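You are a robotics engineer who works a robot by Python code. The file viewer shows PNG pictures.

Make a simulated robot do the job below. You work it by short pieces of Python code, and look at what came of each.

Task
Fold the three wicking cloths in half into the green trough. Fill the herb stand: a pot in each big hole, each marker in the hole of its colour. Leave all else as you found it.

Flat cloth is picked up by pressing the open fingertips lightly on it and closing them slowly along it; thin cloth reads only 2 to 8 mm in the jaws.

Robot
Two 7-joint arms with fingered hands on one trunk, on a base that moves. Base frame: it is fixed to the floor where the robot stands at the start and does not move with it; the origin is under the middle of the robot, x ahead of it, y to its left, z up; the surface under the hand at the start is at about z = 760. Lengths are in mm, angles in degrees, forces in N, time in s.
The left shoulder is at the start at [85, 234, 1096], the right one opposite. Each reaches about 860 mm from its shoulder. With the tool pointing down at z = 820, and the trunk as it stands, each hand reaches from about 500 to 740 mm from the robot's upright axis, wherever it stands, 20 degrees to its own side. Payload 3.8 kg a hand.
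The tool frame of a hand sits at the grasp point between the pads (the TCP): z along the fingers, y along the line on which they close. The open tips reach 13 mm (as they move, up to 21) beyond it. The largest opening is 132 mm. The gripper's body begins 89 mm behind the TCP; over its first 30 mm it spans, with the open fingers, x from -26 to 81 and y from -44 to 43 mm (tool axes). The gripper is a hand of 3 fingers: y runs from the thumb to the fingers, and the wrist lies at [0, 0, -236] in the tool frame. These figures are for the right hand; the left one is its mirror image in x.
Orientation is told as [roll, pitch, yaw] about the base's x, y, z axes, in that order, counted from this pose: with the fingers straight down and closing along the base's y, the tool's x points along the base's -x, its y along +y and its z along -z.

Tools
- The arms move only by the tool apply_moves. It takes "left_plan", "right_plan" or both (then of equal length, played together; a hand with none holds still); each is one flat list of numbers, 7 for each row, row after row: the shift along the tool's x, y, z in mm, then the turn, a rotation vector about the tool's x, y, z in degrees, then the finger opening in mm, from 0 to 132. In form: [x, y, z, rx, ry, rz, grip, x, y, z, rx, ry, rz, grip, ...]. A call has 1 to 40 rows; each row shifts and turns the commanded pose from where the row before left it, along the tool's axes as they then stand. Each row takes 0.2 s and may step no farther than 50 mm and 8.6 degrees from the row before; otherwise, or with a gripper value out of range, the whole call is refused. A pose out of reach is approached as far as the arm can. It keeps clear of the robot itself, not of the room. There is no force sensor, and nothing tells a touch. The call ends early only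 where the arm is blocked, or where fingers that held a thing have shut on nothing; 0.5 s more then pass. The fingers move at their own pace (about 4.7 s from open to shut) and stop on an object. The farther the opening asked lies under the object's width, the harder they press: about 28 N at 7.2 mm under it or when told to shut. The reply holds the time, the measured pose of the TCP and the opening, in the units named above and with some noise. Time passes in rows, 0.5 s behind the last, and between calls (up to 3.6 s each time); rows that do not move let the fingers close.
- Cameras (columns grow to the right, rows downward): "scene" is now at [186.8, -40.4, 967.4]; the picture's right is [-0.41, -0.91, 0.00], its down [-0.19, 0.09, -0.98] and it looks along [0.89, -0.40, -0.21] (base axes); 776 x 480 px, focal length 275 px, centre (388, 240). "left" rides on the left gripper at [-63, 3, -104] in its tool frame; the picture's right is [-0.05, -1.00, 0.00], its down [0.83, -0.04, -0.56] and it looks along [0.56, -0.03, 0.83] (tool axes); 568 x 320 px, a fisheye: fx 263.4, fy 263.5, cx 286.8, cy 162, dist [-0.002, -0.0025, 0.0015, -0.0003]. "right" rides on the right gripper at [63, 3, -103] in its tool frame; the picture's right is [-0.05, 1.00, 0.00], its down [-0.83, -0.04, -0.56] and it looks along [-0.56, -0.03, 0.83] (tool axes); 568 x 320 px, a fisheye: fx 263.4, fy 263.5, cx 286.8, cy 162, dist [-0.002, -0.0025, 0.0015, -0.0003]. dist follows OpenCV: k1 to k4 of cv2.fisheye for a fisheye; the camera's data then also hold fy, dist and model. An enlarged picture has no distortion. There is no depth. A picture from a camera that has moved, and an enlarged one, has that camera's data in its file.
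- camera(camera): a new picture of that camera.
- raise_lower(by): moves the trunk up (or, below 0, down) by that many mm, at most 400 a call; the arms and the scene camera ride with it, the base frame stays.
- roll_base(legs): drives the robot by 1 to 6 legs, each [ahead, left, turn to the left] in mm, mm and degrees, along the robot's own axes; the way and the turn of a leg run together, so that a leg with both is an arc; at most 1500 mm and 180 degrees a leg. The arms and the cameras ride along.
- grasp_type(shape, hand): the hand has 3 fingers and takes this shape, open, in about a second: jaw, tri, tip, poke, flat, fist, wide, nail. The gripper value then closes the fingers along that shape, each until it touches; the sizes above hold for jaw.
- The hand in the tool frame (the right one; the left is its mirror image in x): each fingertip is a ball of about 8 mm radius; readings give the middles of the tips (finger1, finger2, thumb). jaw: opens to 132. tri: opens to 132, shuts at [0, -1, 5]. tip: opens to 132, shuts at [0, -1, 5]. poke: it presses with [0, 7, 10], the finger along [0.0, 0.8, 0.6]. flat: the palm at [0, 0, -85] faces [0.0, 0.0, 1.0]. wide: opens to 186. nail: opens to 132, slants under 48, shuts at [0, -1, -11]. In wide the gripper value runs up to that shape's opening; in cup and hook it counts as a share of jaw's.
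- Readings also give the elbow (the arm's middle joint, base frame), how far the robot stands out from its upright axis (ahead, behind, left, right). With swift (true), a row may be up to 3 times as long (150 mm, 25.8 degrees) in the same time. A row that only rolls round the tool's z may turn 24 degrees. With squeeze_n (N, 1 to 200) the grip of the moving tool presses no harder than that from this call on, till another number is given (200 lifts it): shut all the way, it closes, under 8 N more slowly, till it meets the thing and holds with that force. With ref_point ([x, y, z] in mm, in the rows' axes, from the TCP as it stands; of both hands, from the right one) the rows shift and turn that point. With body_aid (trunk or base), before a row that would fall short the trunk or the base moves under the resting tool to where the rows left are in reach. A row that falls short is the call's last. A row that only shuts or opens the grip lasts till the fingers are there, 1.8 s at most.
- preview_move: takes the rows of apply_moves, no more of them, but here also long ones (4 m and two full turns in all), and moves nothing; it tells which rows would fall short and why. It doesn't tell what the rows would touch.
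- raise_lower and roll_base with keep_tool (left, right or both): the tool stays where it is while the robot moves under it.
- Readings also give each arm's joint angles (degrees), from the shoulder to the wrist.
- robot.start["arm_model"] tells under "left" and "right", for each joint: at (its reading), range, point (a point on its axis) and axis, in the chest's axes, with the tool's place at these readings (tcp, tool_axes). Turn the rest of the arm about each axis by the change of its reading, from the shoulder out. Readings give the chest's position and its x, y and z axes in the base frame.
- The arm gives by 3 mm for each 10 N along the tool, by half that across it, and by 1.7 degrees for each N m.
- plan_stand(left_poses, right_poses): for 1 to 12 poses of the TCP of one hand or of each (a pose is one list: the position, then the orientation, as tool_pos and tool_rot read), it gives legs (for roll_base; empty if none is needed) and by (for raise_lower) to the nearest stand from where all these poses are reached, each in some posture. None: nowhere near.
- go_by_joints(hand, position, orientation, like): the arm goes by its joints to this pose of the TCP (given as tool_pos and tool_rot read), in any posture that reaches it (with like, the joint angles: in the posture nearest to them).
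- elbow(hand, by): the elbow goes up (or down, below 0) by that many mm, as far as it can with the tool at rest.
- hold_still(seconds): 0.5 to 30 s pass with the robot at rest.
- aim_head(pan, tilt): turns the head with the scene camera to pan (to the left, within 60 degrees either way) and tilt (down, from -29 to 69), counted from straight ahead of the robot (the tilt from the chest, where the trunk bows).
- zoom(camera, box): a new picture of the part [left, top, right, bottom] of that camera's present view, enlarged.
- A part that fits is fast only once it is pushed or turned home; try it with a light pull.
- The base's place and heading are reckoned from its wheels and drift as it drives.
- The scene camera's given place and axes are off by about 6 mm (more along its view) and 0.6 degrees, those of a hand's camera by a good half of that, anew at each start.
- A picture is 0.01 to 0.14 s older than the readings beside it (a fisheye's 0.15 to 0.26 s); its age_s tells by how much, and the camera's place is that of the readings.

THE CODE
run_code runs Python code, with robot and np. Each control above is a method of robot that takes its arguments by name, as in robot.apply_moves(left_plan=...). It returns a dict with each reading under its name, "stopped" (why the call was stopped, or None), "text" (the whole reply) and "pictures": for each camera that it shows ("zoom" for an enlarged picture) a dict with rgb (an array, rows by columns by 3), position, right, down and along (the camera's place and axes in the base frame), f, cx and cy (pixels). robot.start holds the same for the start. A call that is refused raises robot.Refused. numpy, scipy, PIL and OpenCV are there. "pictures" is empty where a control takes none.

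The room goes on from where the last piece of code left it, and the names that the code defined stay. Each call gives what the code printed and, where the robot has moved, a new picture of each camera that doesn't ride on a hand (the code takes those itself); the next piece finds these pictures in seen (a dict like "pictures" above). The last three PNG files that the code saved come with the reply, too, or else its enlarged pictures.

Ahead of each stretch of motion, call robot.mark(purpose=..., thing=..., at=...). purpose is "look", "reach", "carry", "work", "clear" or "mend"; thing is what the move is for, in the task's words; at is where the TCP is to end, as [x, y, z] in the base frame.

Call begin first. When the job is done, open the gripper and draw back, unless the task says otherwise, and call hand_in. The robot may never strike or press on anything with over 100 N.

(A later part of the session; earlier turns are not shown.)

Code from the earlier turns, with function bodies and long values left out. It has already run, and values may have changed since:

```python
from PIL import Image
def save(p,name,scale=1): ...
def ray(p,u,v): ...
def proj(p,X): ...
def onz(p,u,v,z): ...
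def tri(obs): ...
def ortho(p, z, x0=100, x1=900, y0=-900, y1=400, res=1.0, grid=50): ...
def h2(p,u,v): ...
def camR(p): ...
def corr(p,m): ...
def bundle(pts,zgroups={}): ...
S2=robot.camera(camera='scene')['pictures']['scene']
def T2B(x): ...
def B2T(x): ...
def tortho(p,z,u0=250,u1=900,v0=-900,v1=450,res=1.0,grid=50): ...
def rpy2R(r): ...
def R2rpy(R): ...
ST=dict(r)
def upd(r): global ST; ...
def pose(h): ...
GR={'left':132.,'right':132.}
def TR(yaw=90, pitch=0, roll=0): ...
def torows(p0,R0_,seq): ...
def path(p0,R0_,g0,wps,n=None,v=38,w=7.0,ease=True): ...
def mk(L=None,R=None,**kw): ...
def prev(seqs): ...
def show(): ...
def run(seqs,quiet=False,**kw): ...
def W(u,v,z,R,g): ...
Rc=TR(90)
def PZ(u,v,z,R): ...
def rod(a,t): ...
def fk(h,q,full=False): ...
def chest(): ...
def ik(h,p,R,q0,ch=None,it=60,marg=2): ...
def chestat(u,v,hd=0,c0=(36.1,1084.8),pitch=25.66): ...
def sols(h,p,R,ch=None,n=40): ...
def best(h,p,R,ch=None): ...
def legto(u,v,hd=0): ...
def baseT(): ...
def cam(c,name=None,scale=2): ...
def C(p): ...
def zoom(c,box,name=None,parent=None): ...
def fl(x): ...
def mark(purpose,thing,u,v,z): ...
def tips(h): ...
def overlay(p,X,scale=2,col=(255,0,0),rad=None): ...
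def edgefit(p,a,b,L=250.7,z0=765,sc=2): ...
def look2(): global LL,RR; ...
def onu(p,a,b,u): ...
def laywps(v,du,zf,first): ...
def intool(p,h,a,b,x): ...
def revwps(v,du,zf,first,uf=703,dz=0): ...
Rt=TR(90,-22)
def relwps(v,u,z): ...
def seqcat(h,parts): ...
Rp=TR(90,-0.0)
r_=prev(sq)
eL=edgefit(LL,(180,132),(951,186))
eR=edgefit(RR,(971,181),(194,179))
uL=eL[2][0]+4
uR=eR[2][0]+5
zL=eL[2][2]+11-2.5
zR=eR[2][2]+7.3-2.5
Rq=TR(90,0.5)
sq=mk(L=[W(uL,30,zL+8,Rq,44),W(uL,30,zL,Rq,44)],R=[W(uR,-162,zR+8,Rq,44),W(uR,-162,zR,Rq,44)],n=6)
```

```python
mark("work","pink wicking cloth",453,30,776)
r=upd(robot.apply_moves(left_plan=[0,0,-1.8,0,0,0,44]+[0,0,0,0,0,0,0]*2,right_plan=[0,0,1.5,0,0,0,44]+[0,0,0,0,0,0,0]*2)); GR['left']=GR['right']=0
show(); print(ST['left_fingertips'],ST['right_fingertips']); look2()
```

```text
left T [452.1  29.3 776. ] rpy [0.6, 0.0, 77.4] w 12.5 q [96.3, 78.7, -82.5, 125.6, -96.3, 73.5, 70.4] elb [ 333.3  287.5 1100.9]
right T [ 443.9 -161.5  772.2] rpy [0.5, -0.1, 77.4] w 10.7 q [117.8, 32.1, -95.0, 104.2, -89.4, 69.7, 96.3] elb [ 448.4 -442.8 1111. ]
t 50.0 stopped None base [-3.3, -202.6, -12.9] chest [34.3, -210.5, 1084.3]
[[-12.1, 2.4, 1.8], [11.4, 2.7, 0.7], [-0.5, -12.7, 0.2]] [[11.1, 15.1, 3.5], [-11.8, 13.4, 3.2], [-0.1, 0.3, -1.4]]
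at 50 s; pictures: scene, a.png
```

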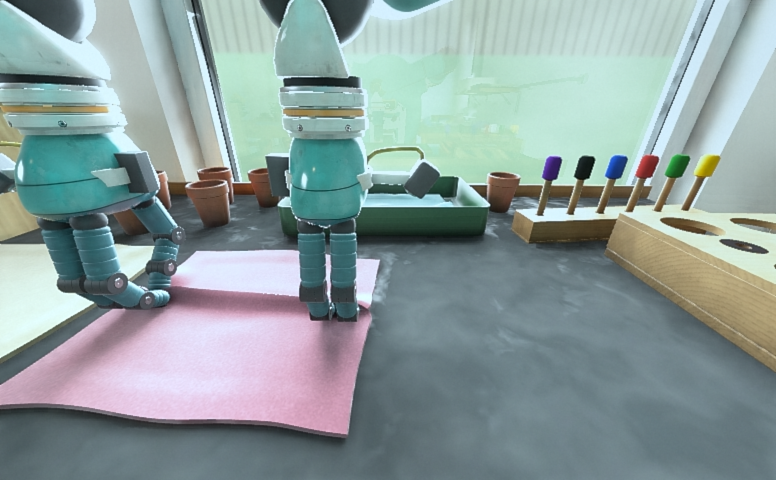

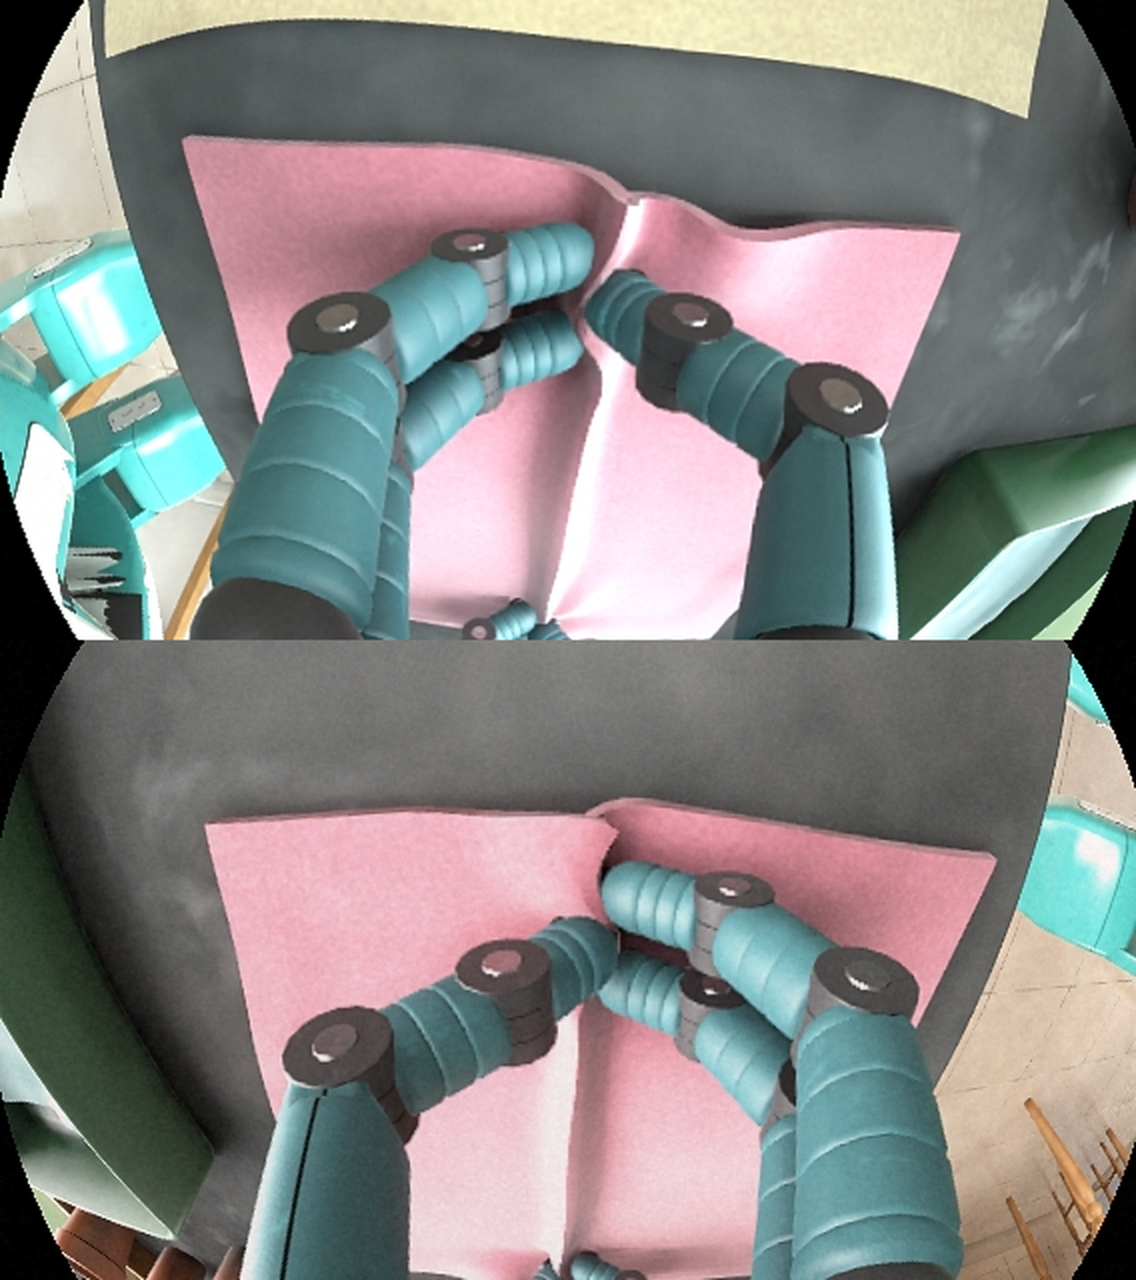

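```python
mark("work","pink wicking cloth",475,15,915)
sq=mk(L=[W(450,29,820,Rc,0),W(475,15,915,Rc,0)],R=[W(447,-162,817,Rc,0),W(482,-176,912,Rc,0)],v=14)
run(sq); print(ST['left_fingertips'],ST['right_fingertips'])
look2(); S=cam('scene')
```

```text
left rows 13 miss [ 0.8  0.5 -0.4]
right rows 13 miss [ 0.6  0.5 -2.5]
left T [475.8  15.5 914.6] rpy [0.0, 0.2, 77.4] w 7.5 q [110.5, 80.3, -74.3, 121.7, -78.5, 86.9, 66.8] elb [ 332.1  278.2 1160.1]
right T [ 482.6 -175.5  909.5] rpy [-0.2, 0.4, 77.3] w 7.2 q [127.3, 39.3, -86.0, 100.3, -75.8, 81.3, 86.4] elb [ 434.3 -466.5 1185.9]
t 53.1 stopped None base [-3.3, -202.6, -12.9] chest [33.8, -209.9, 1088.7]
[[-12.1, 1.0, 4.2], [12.0, 2.3, 1.7], [0.0, -13.1, 2.0]] [[12.2, 13.8, 3.9], [-11.6, 12.7, 4.4], [0.2, 2.4, -1.2]]
at 54 s; pictures: scene, a.png
```

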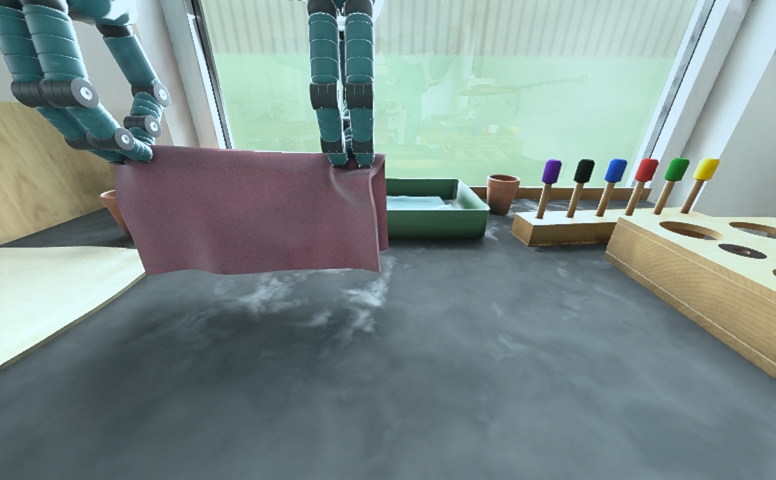

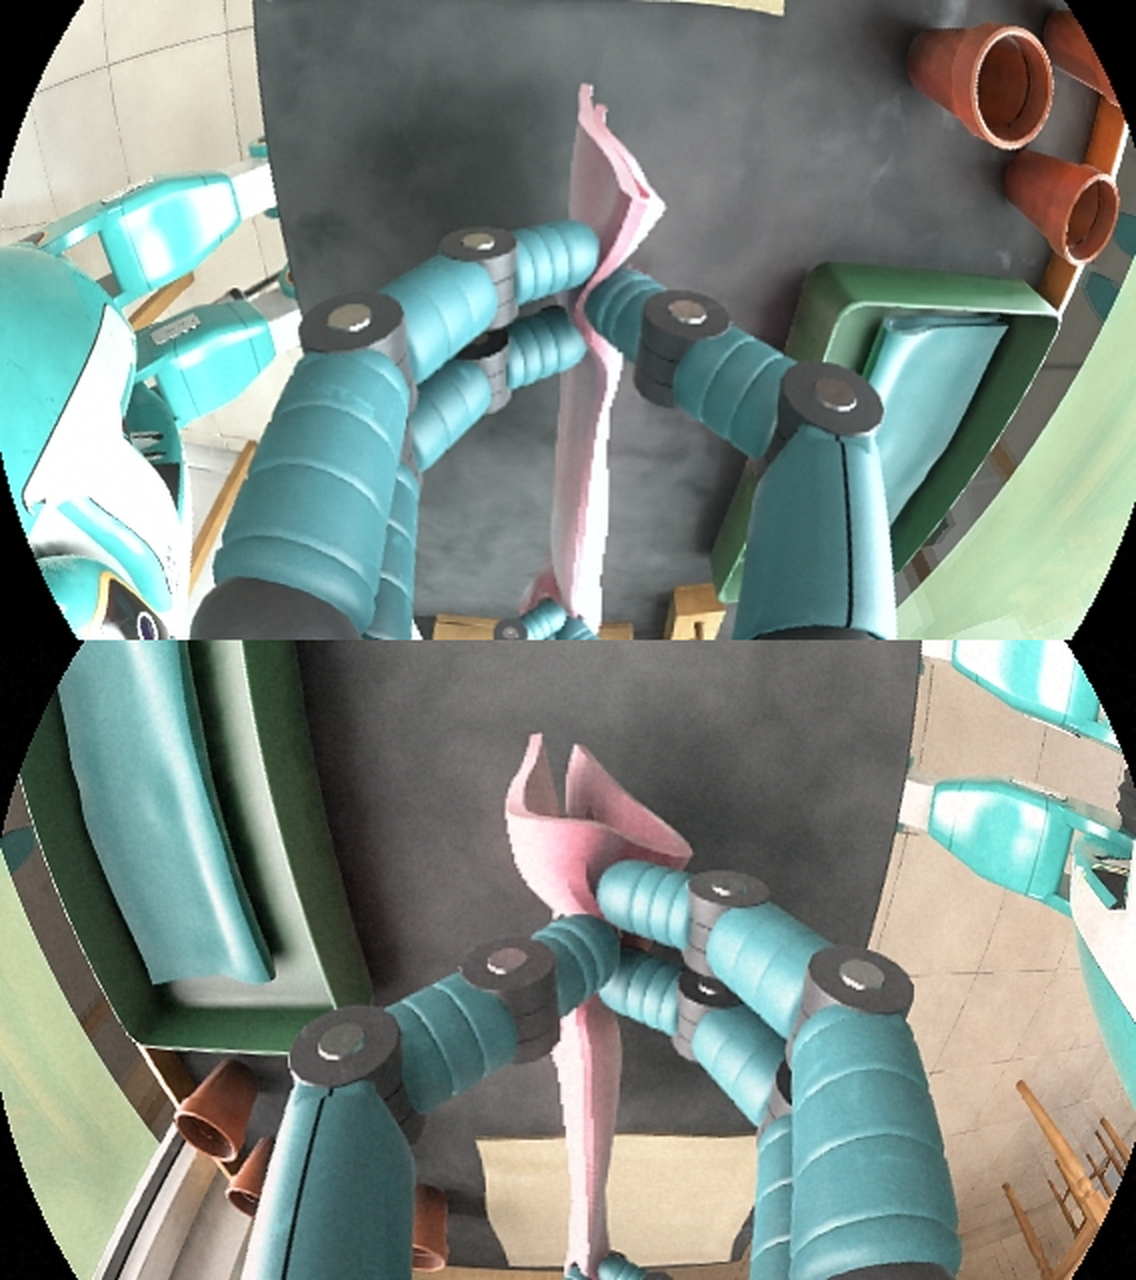

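```python
print(onu(C(S),146,276,478),onu(C(S),380,272,473),onu(C(S),388,250,492))
for u in (470,480,490): print(onu(C(S),388,250,u))
print(tri([(C(S),380,272),(C(RR),578/2,106/2)]),tri([(C(S),388,250),(C(RR),536/2,95/2)]))
def laywps(v,du,dz,first,H=118,top=773,uf=693):
    zl=top+H+dz
    return first+[W(640+du,v,816+H+dz,TR(90,-12),0),W(745+du,v,zl+28,TR(90,-22),0),W(783+du,v,zl+8,TR(90,-24),0),W(779+du,v,zl-9,TR(90,-24),0),W(752+du,v,zl-32,TR(90,-23),0),W(722+du,v,top+58+dz,TR(90,-22),0),W(uf+du,v,top+29+dz,TR(90,-22),0)]
sq=mk(L=laywps(-103,-3,0,[W(545,-65,932,TR(90,-4),0)]),R=laywps(-294,8,0,[W(554,-256,932,TR(90,-4),0)]),v=20)
print(len(sq['left'])); r_=prev(sq)
```

```text
[478.   48.9 785.4] [ 473.  -196.4  794.5] [ 492.  -204.6  809.9]
[ 470.  -204.4  821.6]
[ 480.  -204.5  816.3]
[ 490.  -204.6  811. ]
(array([ 425.1, -297.7,  789.8]), [array([1.5, 0.3]), array([-0.1,  1.8])]) (array([ 438.7, -309.4,  807.7]), [array([1.4, 0.3]), array([-0.1,  2. ])])
27
every row is in reach
left fingertips at the last pose, as now bent (base frame): [[655.0, -238.0, 797.0], [648.0, -261.0, 798.0], [665.0, -253.0, 804.0]]
right fingertips at the last pose, as now bent (base frame): [[607.0, -448.0, 792.0], [613.0, -425.0, 793.0], [618.0, -438.0, 802.0]]
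at 54 s; pictures: scene
```

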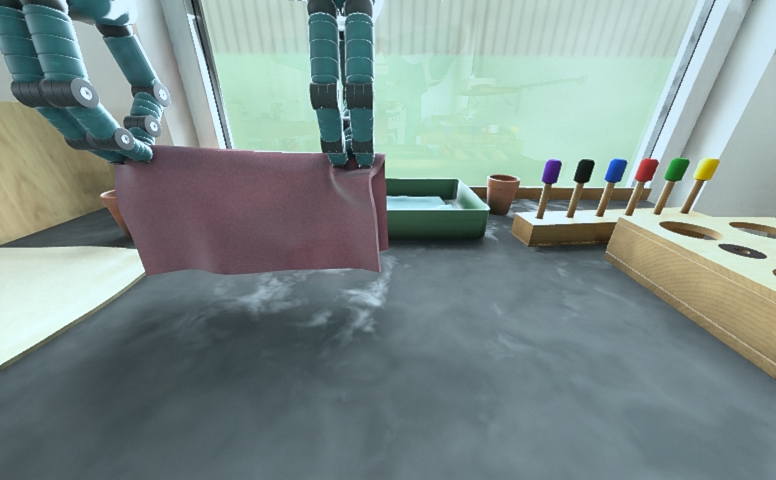

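```python
def laywps(v,du,dz,first,H=118,top=773,uf=691):
    zl=top+H+dz
    return first+[W(640+du,v,824+H+dz,TR(90,-13),0),W(745+du,v,zl+30,TR(90,-23),0),W(783+du,v,zl+8,TR(90,-25),0),W(778+du,v,zl-10,TR(90,-25),0),W(750+du,v,zl-34,TR(90,-23),0),W(720+du,v,top+56+dz,TR(90,-22),0),W(uf+du,v,top+28+dz,TR(90,-22),0)]
sq=mk(L=laywps(-102,-2,0,[W(545,-60,940,TR(90,-4),0)]),R=laywps(-292,8,0,[W(554,-250,938,TR(90,-4),0)]),v=19)
print(len(sq['left'])); r_=prev(sq)
if 'fall short' not in r_['text']:
    mark("carry","pink wicking cloth",689,-102,801)
    run(sq); look2(); z_=zoom('scene',[260,120,520,280],'b.png')
```

```text
29
every row is in reach
left fingertips at the last pose, as now bent (base frame): [[654.0, -237.0, 796.0], [647.0, -260.0, 797.0], [664.0, -251.0, 803.0]]
right fingertips at the last pose, as now bent (base frame): [[605.0, -446.0, 791.0], [611.0, -423.0, 792.0], [616.0, -436.0, 800.0]]
left rows 29 miss [ 0.8  0.7 -1.3]
right rows 29 miss [ 0.3  0.6 -0.9]
left T [ 689.8 -101.3  799.7] rpy [-21.9, -0.2, 77.3] w 7.5 q [106.9, 47.0, -83.7, 84.4, -110.0, 68.5, 67.0] elb [ 435.2  138.3 1081.1]
right T [ 699.3 -291.4  800.1] rpy [-22.0, -0.1, 77.7] w 7.2 q [114.1, 45.2, -94.8, 81.0, -103.0, 61.0, 66.9] elb [ 437.5 -518.  1109.9]
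t 60.7 stopped None base [-3.3, -202.6, -12.9] chest [34.9, -210.4, 1084.4]
at 61 s; pictures: scene, a.png, b.png
```

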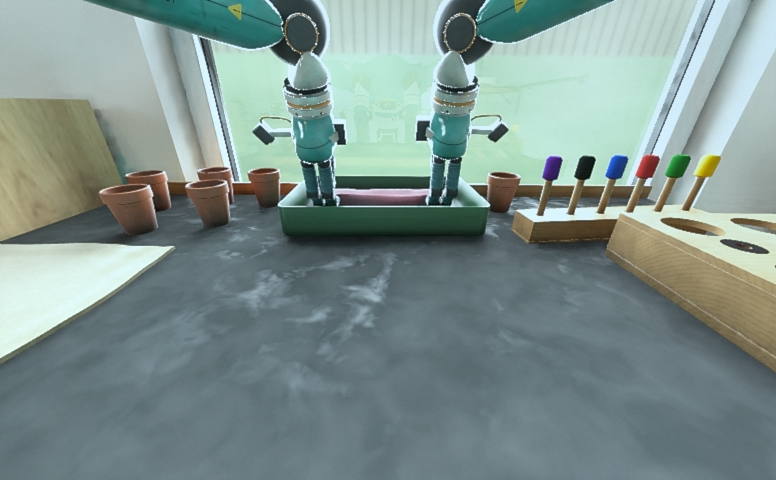

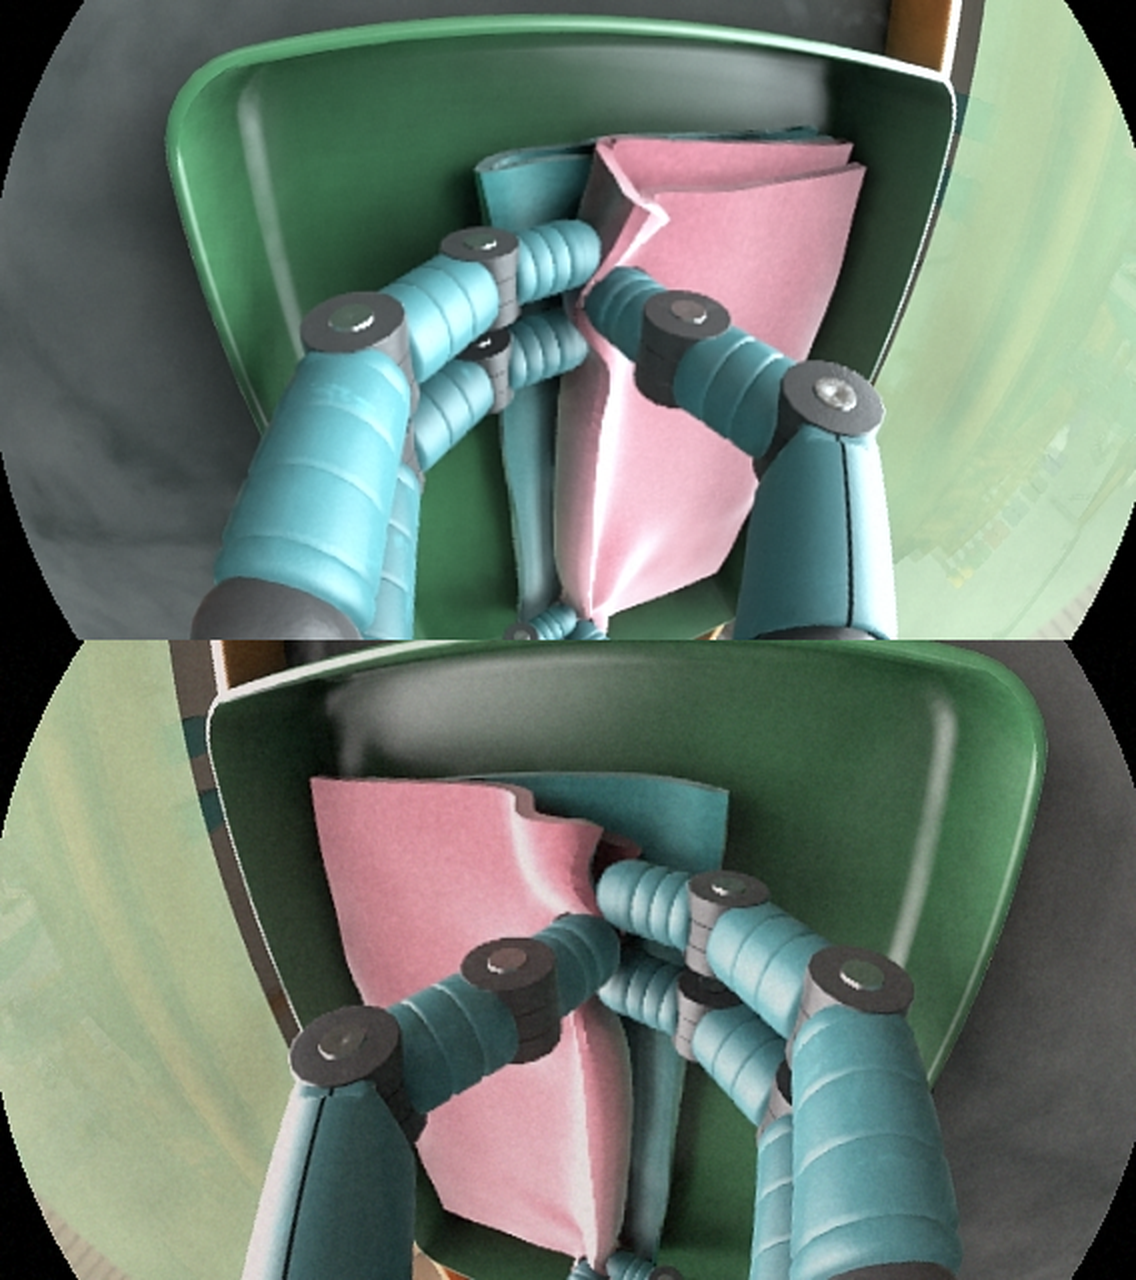

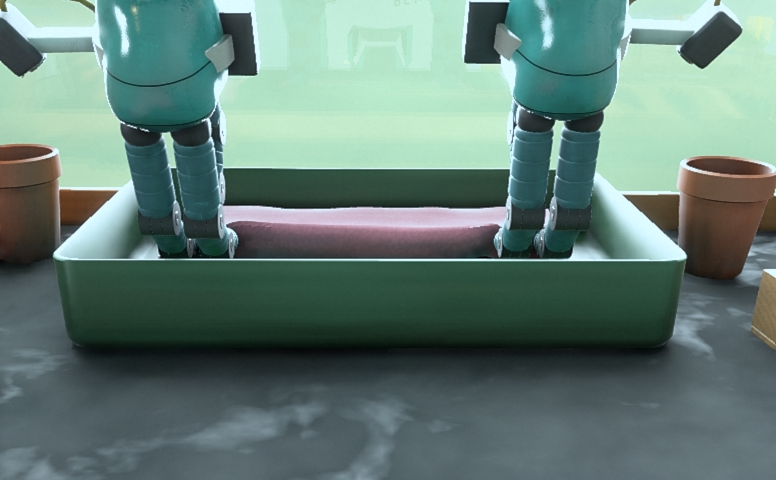

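```python
print('L',B2T(onz(C(LL),865/2,166/2,782)),B2T(onz(C(LL),853/2,144/2,778)),'R',B2T(onz(C(RR),311/2,138/2,783)))
mark("clear","pink wicking cloth",645,-102,890)
GR['left']=GR['right']=0
sq={}
for h,v,u,z in (('left',-102,683,803),('right',-292,690,803)):
    sq[h]=seqcat(h,[([W(u,v,z,Rt,0)],2),([W(u-2,v,z+2,Rt,22)],3),([W(u-4,v,z+8,Rt,34)],3),([W(u-12,v,z+28,Rt,40)],3),([W(u-38,v,z+87,TR(90,-16),50)],4)])
run(sq); look2()
Image.fromarray(np.hstack([tortho(C(LL),782,u0=580,u1=860,v0=-380,v1=-20,res=0.5),tortho(C(RR),782,u0=580,u1=860,v0=-380,v1=-20,res=0.5)])).save('c.png')
za=zoom('left',[250,10,420,100],None,LL); zb=zoom('right',[160,15,340,105],None,RR); save(dict(rgb=np.hstack([za['rgb'],zb['rgb']])),'b.png')
```

```text
L [805.1 -75.7 782. ] [800.4 -69.  778. ] R [ 794.7 -326.   783. ]
left rows 15 miss [-0.6  0.3  0.2]
right rows 15 miss [-0.7  0.4  0.1]
left T [ 644.4 -101.7  890.2] rpy [-16.0, -0.1, 77.7] w 49.3 q [113.9, 52.4, -78.3, 92.1, -98.2, 80.7, 66.8] elb [ 426.4  154.6 1128.9]
right T [ 651.3 -291.6  890.1] rpy [-16.1, -0.1, 77.1] w 49.0 q [122.4, 51.5, -90.9, 89.6, -91.3, 72.5, 66.1] elb [ 422.7 -538.8 1164. ]
t 64.7 stopped None base [-3.3, -202.6, -12.9] chest [34.8, -210.3, 1084.7]
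at 65 s; pictures: scene, a.png, c.png, b.png
```

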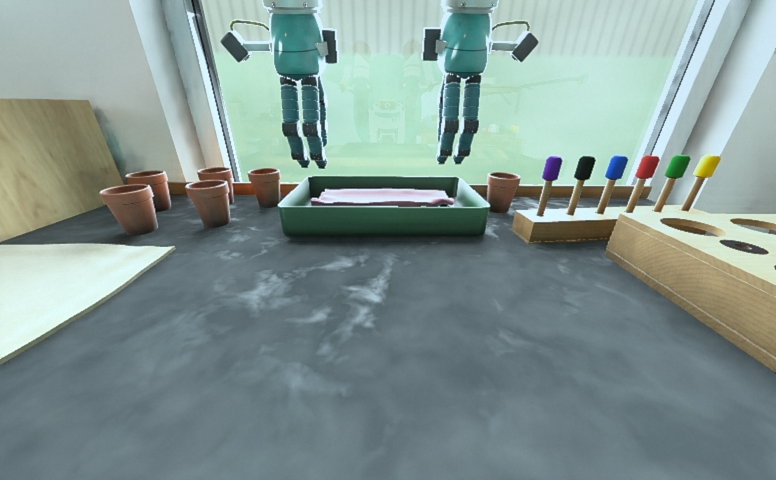

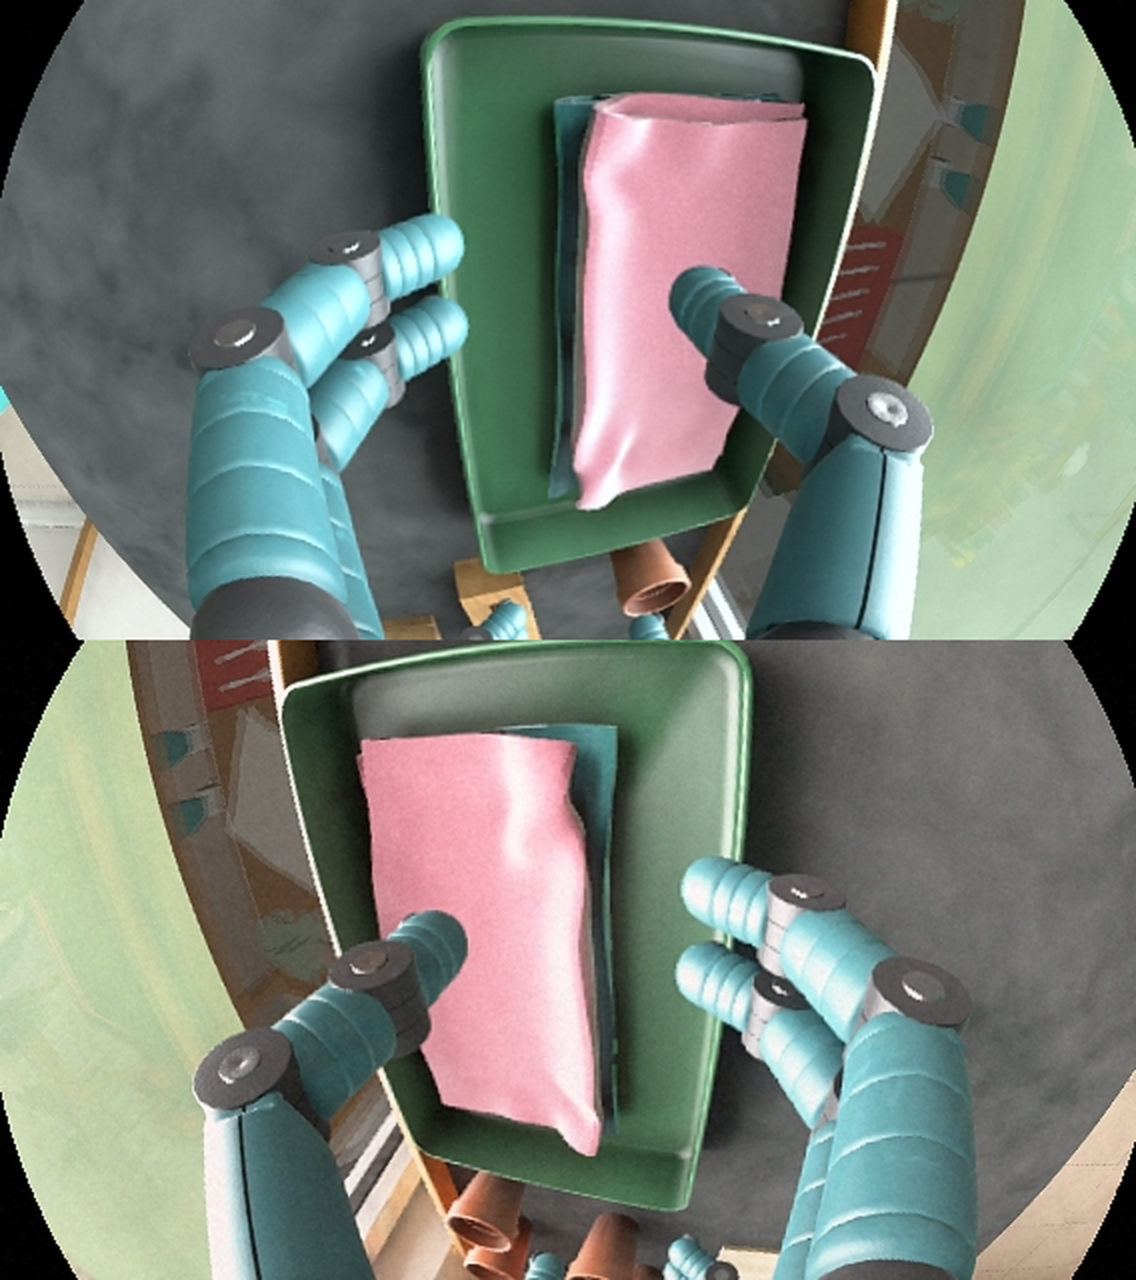

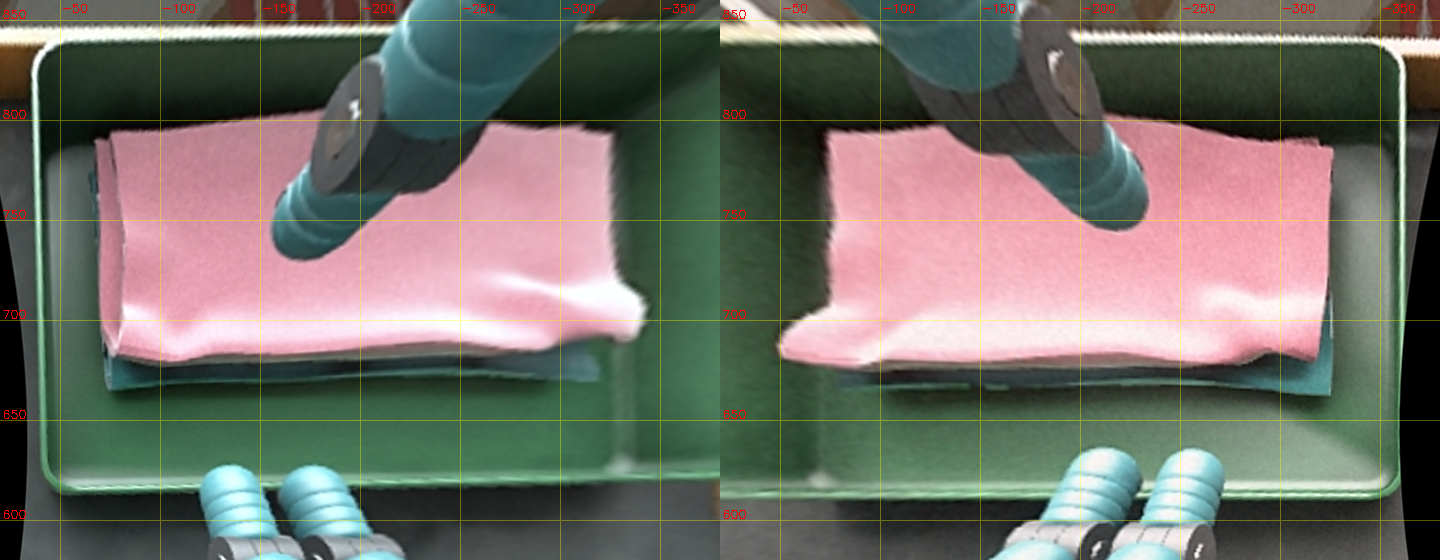

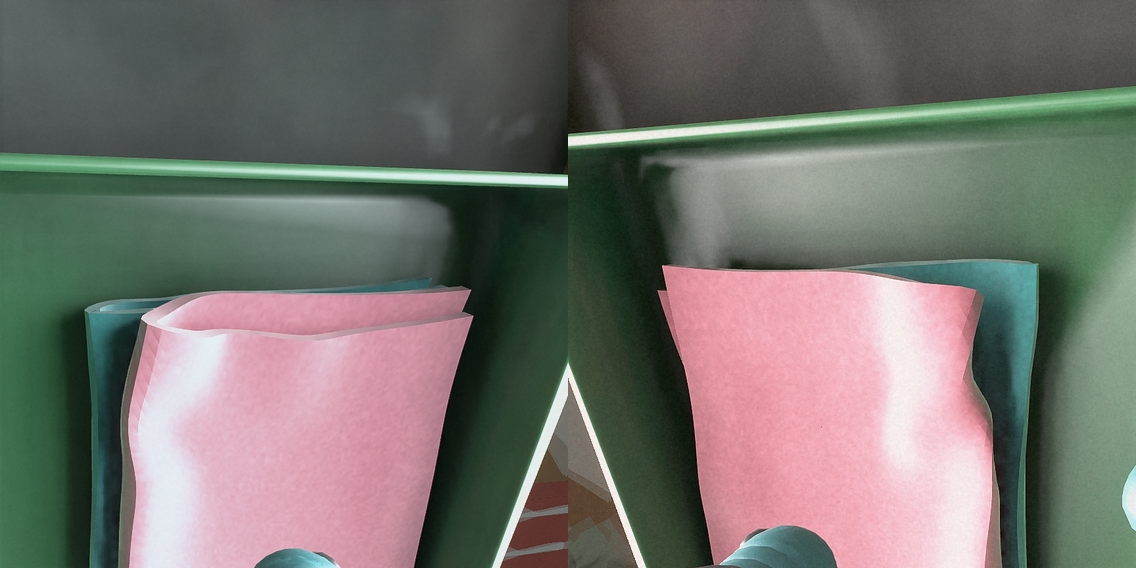

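```python
z_=zoom('scene',[280,160,490,240],'b.png')
robot.mark(purpose="look",thing="floor and table legs",at=fl(pose('left')[0]))
r=upd(robot.aim_head(pan=0,tilt=65)); print(r['head pan, tilt'])
S5=cam('scene','s5.png')
Image.fromarray(np.hstack([tortho(C(S5),0,u0=-400,u1=700,v0=-900,v1=500,res=2,grid=100),tortho(C(S5),150,u0=-400,u1=700,v0=-900,v1=500,res=2,grid=100)])).save('c.png')
```

```text
[-0.1, 57.3]
at 66 s; pictures: scene, b.png, s5.png, c.png
```

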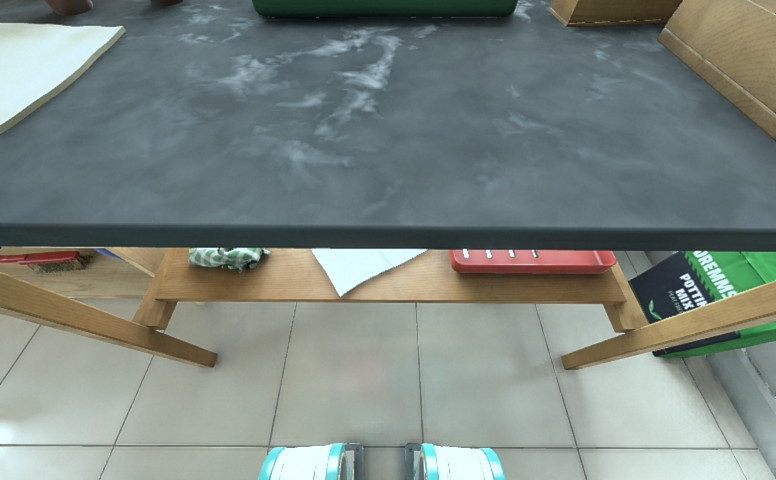

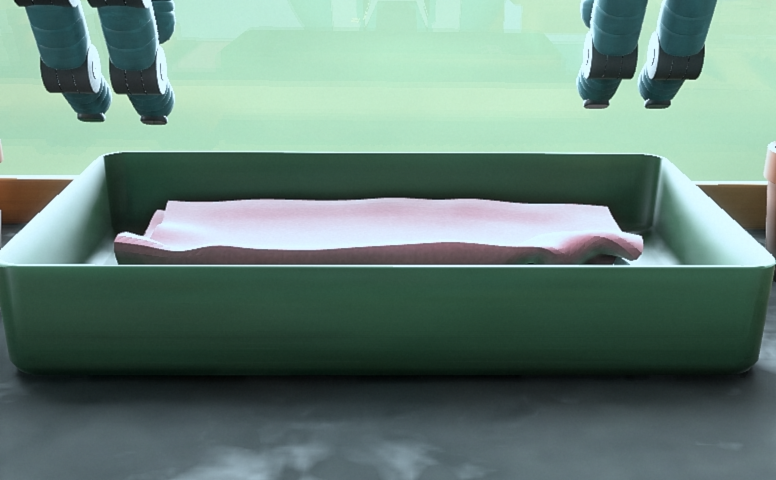

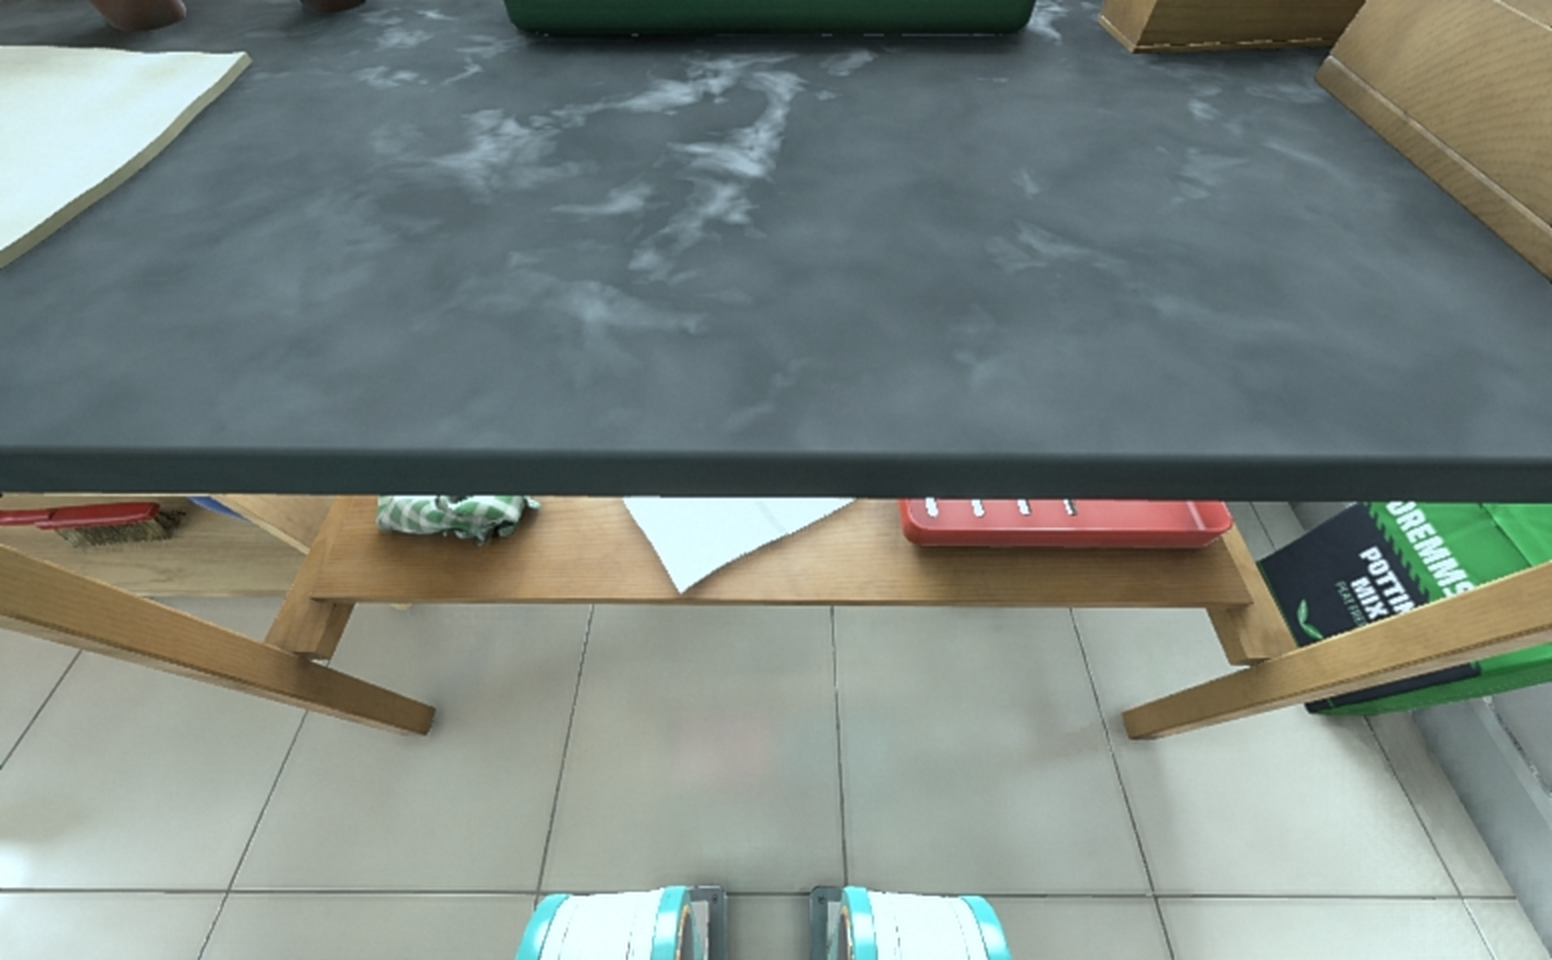

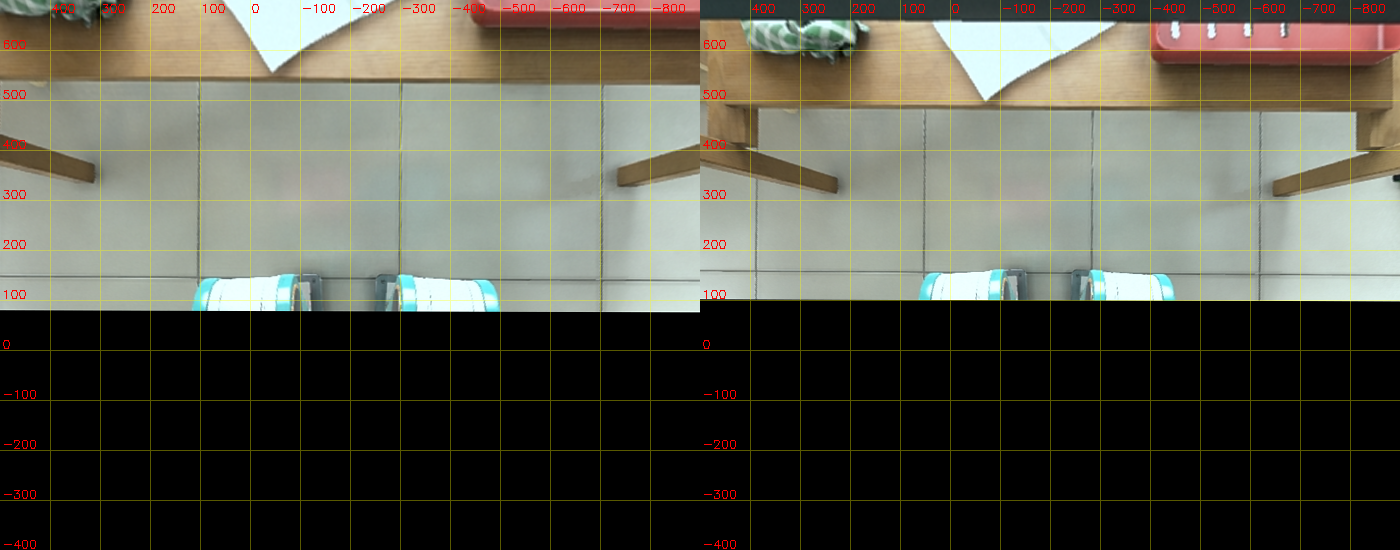

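```python
mark("reach","yellow wicking cloth",454,311,777)
r=upd(robot.aim_head(pan=0,tilt=26))
r=upd(robot.roll_base(legs=[legto(41,60)])); show(); print(baseT())
S6=cam('scene'); look2()
Image.fromarray(np.vstack([tortho(C(S6),765,u0=280,u1=640,v0=-300,v1=450),tortho(C(LL),765,u0=280,u1=640,v0=-300,v1=450),tortho(C(RR),765,u0=280,u1=640,v0=-300,v1=450)])).save('c.png')
LP1,RP1=LL,RR
ZP1=zoom('left',[200,0,480,260],'b.png',LL)
```

```text
left T [642.8 157.3 889.8] rpy [-16.0, 0.0, 78.0] w 49.3 q [113.9, 52.3, -78.3, 92.1, -98.2, 80.7, 66.8] elb [ 423.6  411.4 1128. ]
right T [650.7 -32.7 890.2] rpy [-16.1, 0.0, 77.4] w 49.0 q [122.4, 51.4, -90.9, 89.6, -91.4, 72.5, 66.0] elb [ 423.6 -281.4 1164. ]
t 70.1 stopped None base [55.6, 47.1, -12.6] chest [89.5, 39.8, 1084.7]
[44.  58.1  0. ]
at 70 s; pictures: scene, a.png, c.png, b.png
```

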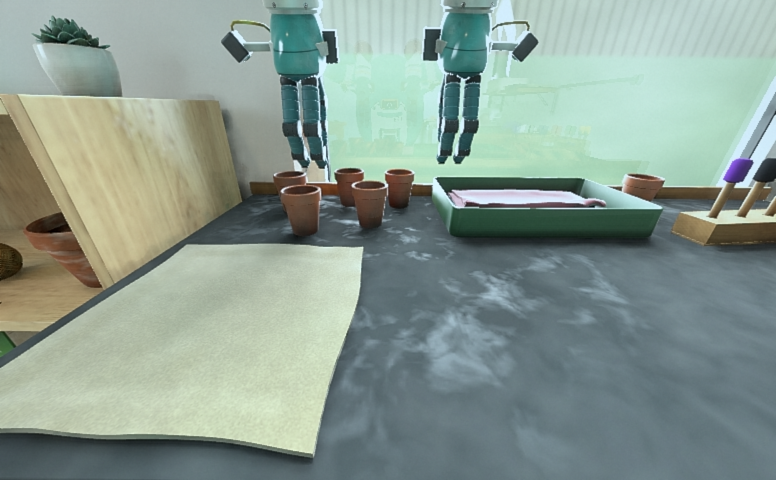

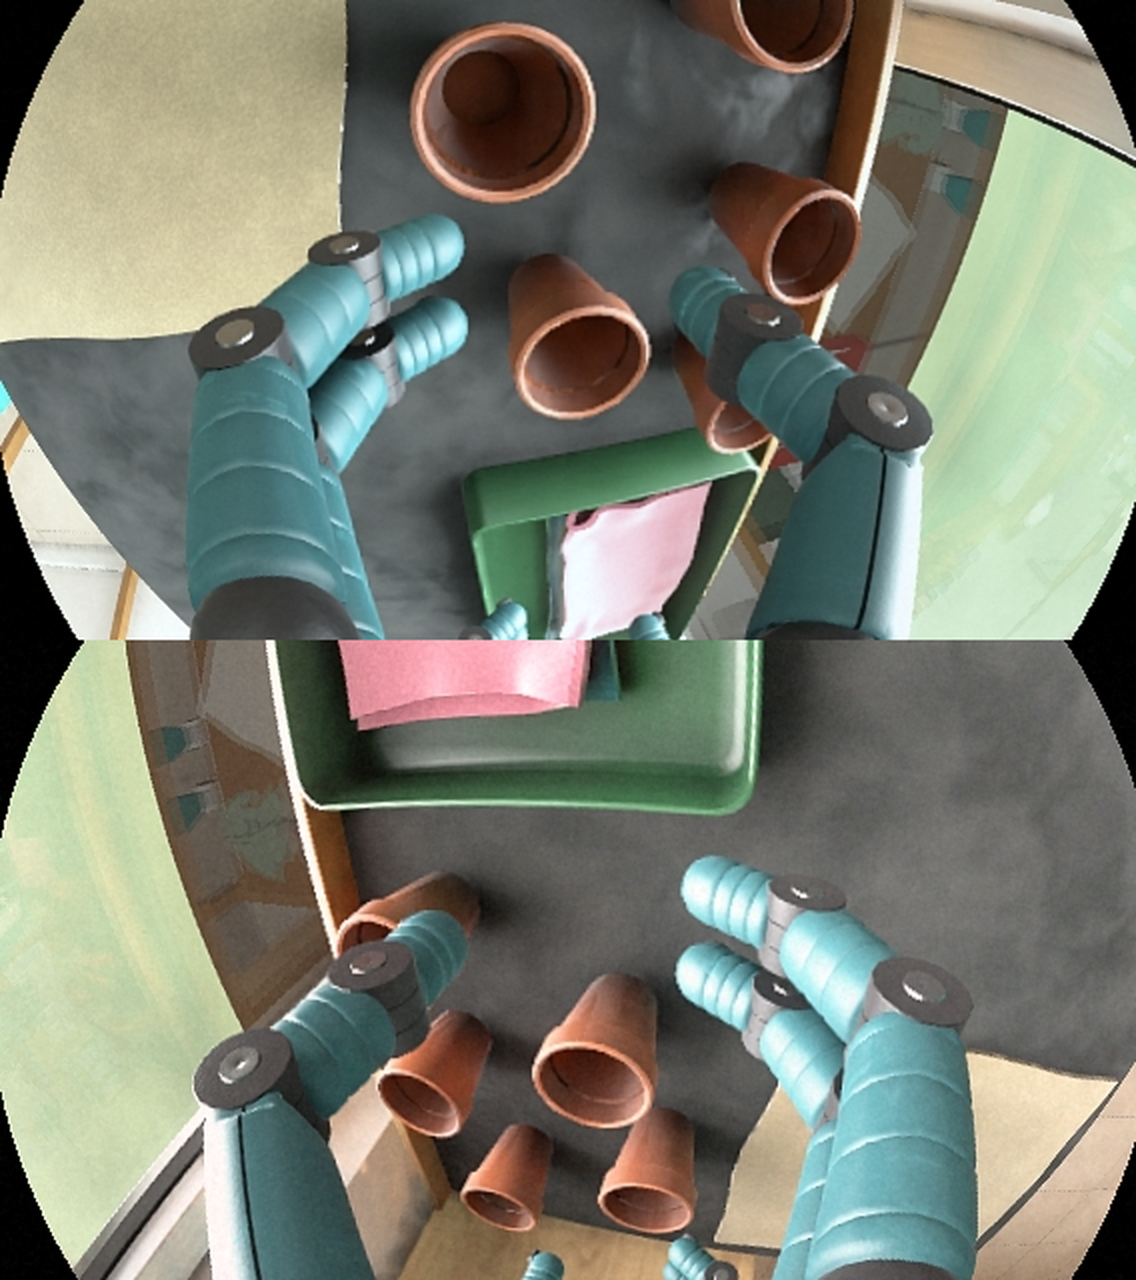

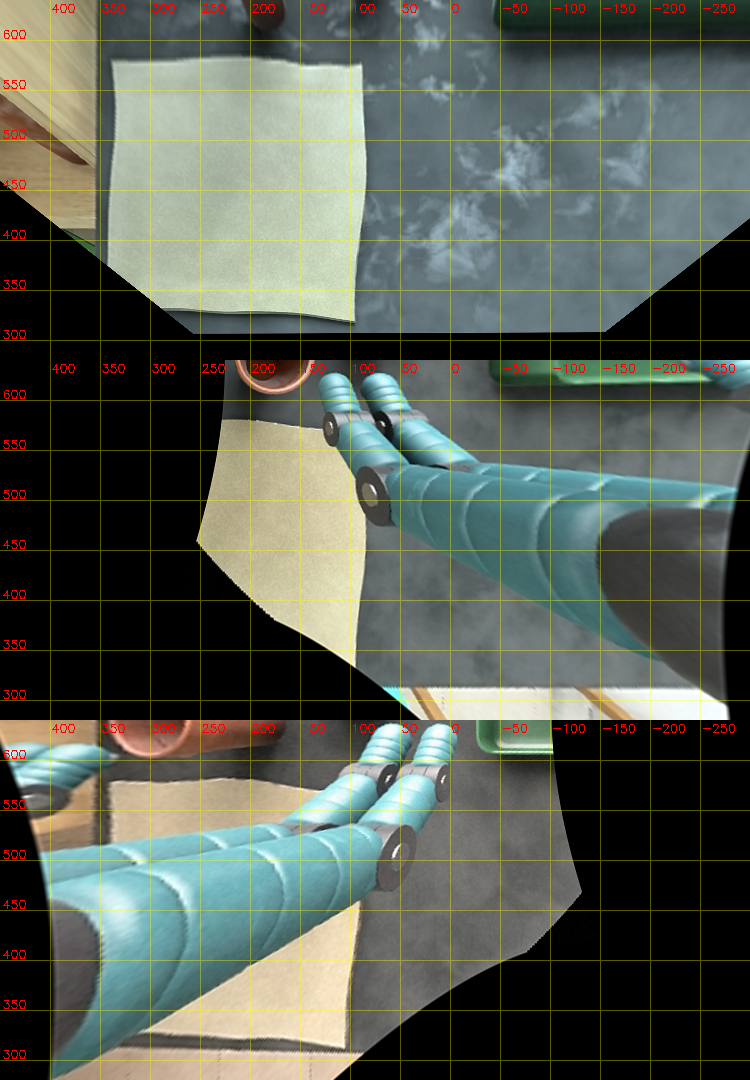

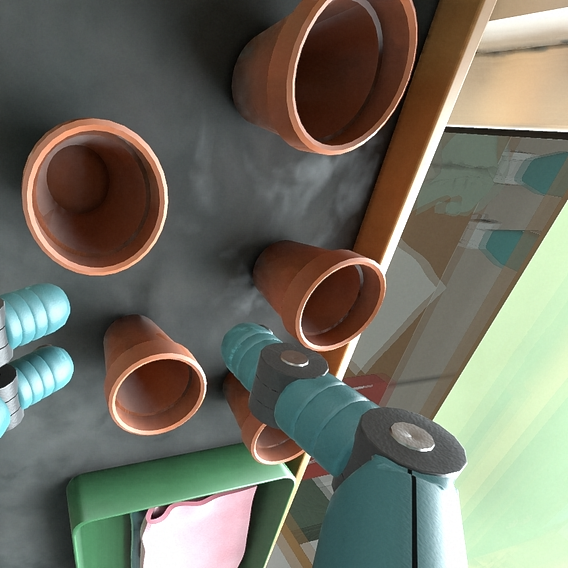

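```python
Xs,e=tri([(C(S6),19,95),(C(S2),548/2,233/2)]); print(B2T(Xs),e)
print(B2T(tri([(C(S6),218,101),(C(S2),751/2,235/2)])[0]))
sq=mk(L=[W(520,215,880,TR(90,-7),48),W(458,295,835,Rp,48),W(453,309,800,Rp,48)],R=[W(522,25,880,TR(90,-7),48),W(453,103,835,Rp,48),W(446,117,800,Rp,48)],v=32)
r_=prev(sq)
if 'fall short' not in r_['text'] and B2T(Xs)[0]>520:
    run(sq); look2()
```

```text
[524.9 402.6 948.7] [array([0.2, 0.7]), array([-0. , -0.4])]
[869.5 406.3 948.6]
every row is in reach
left fingertips at the last pose, as now bent (base frame): [[480.0, 221.0, 795.0], [474.0, 197.0, 794.0], [542.0, 194.0, 796.0]]
right fingertips at the last pose, as now bent (base frame): [[426.0, 12.0, 796.0], [431.0, 35.0, 796.0], [494.0, 9.0, 797.0]]
left rows 12 miss [-0.3 -1.3  0.1]
right rows 12 miss [-0.7 -1.4  0.3]
left T [452.7 307.7 800.1] rpy [-0.2, 0.0, 77.4] w 48.1 q [97.1, 83.9, -80.0, 126.7, -93.2, 74.8, 66.0] elb [ 307.7  557.4 1116.1]
right T [445.3 115.6 800.3] rpy [-0.1, -0.2, 77.2] w 47.3 q [120.1, 30.3, -91.7, 102.1, -87.0, 72.9, 96.8] elb [ 448.3 -172.4 1122. ]
t 72.8 stopped None base [55.5, 46.6, -12.6] chest [89.2, 38.1, 1083.5]
at 73 s; pictures: scene, a.png
```

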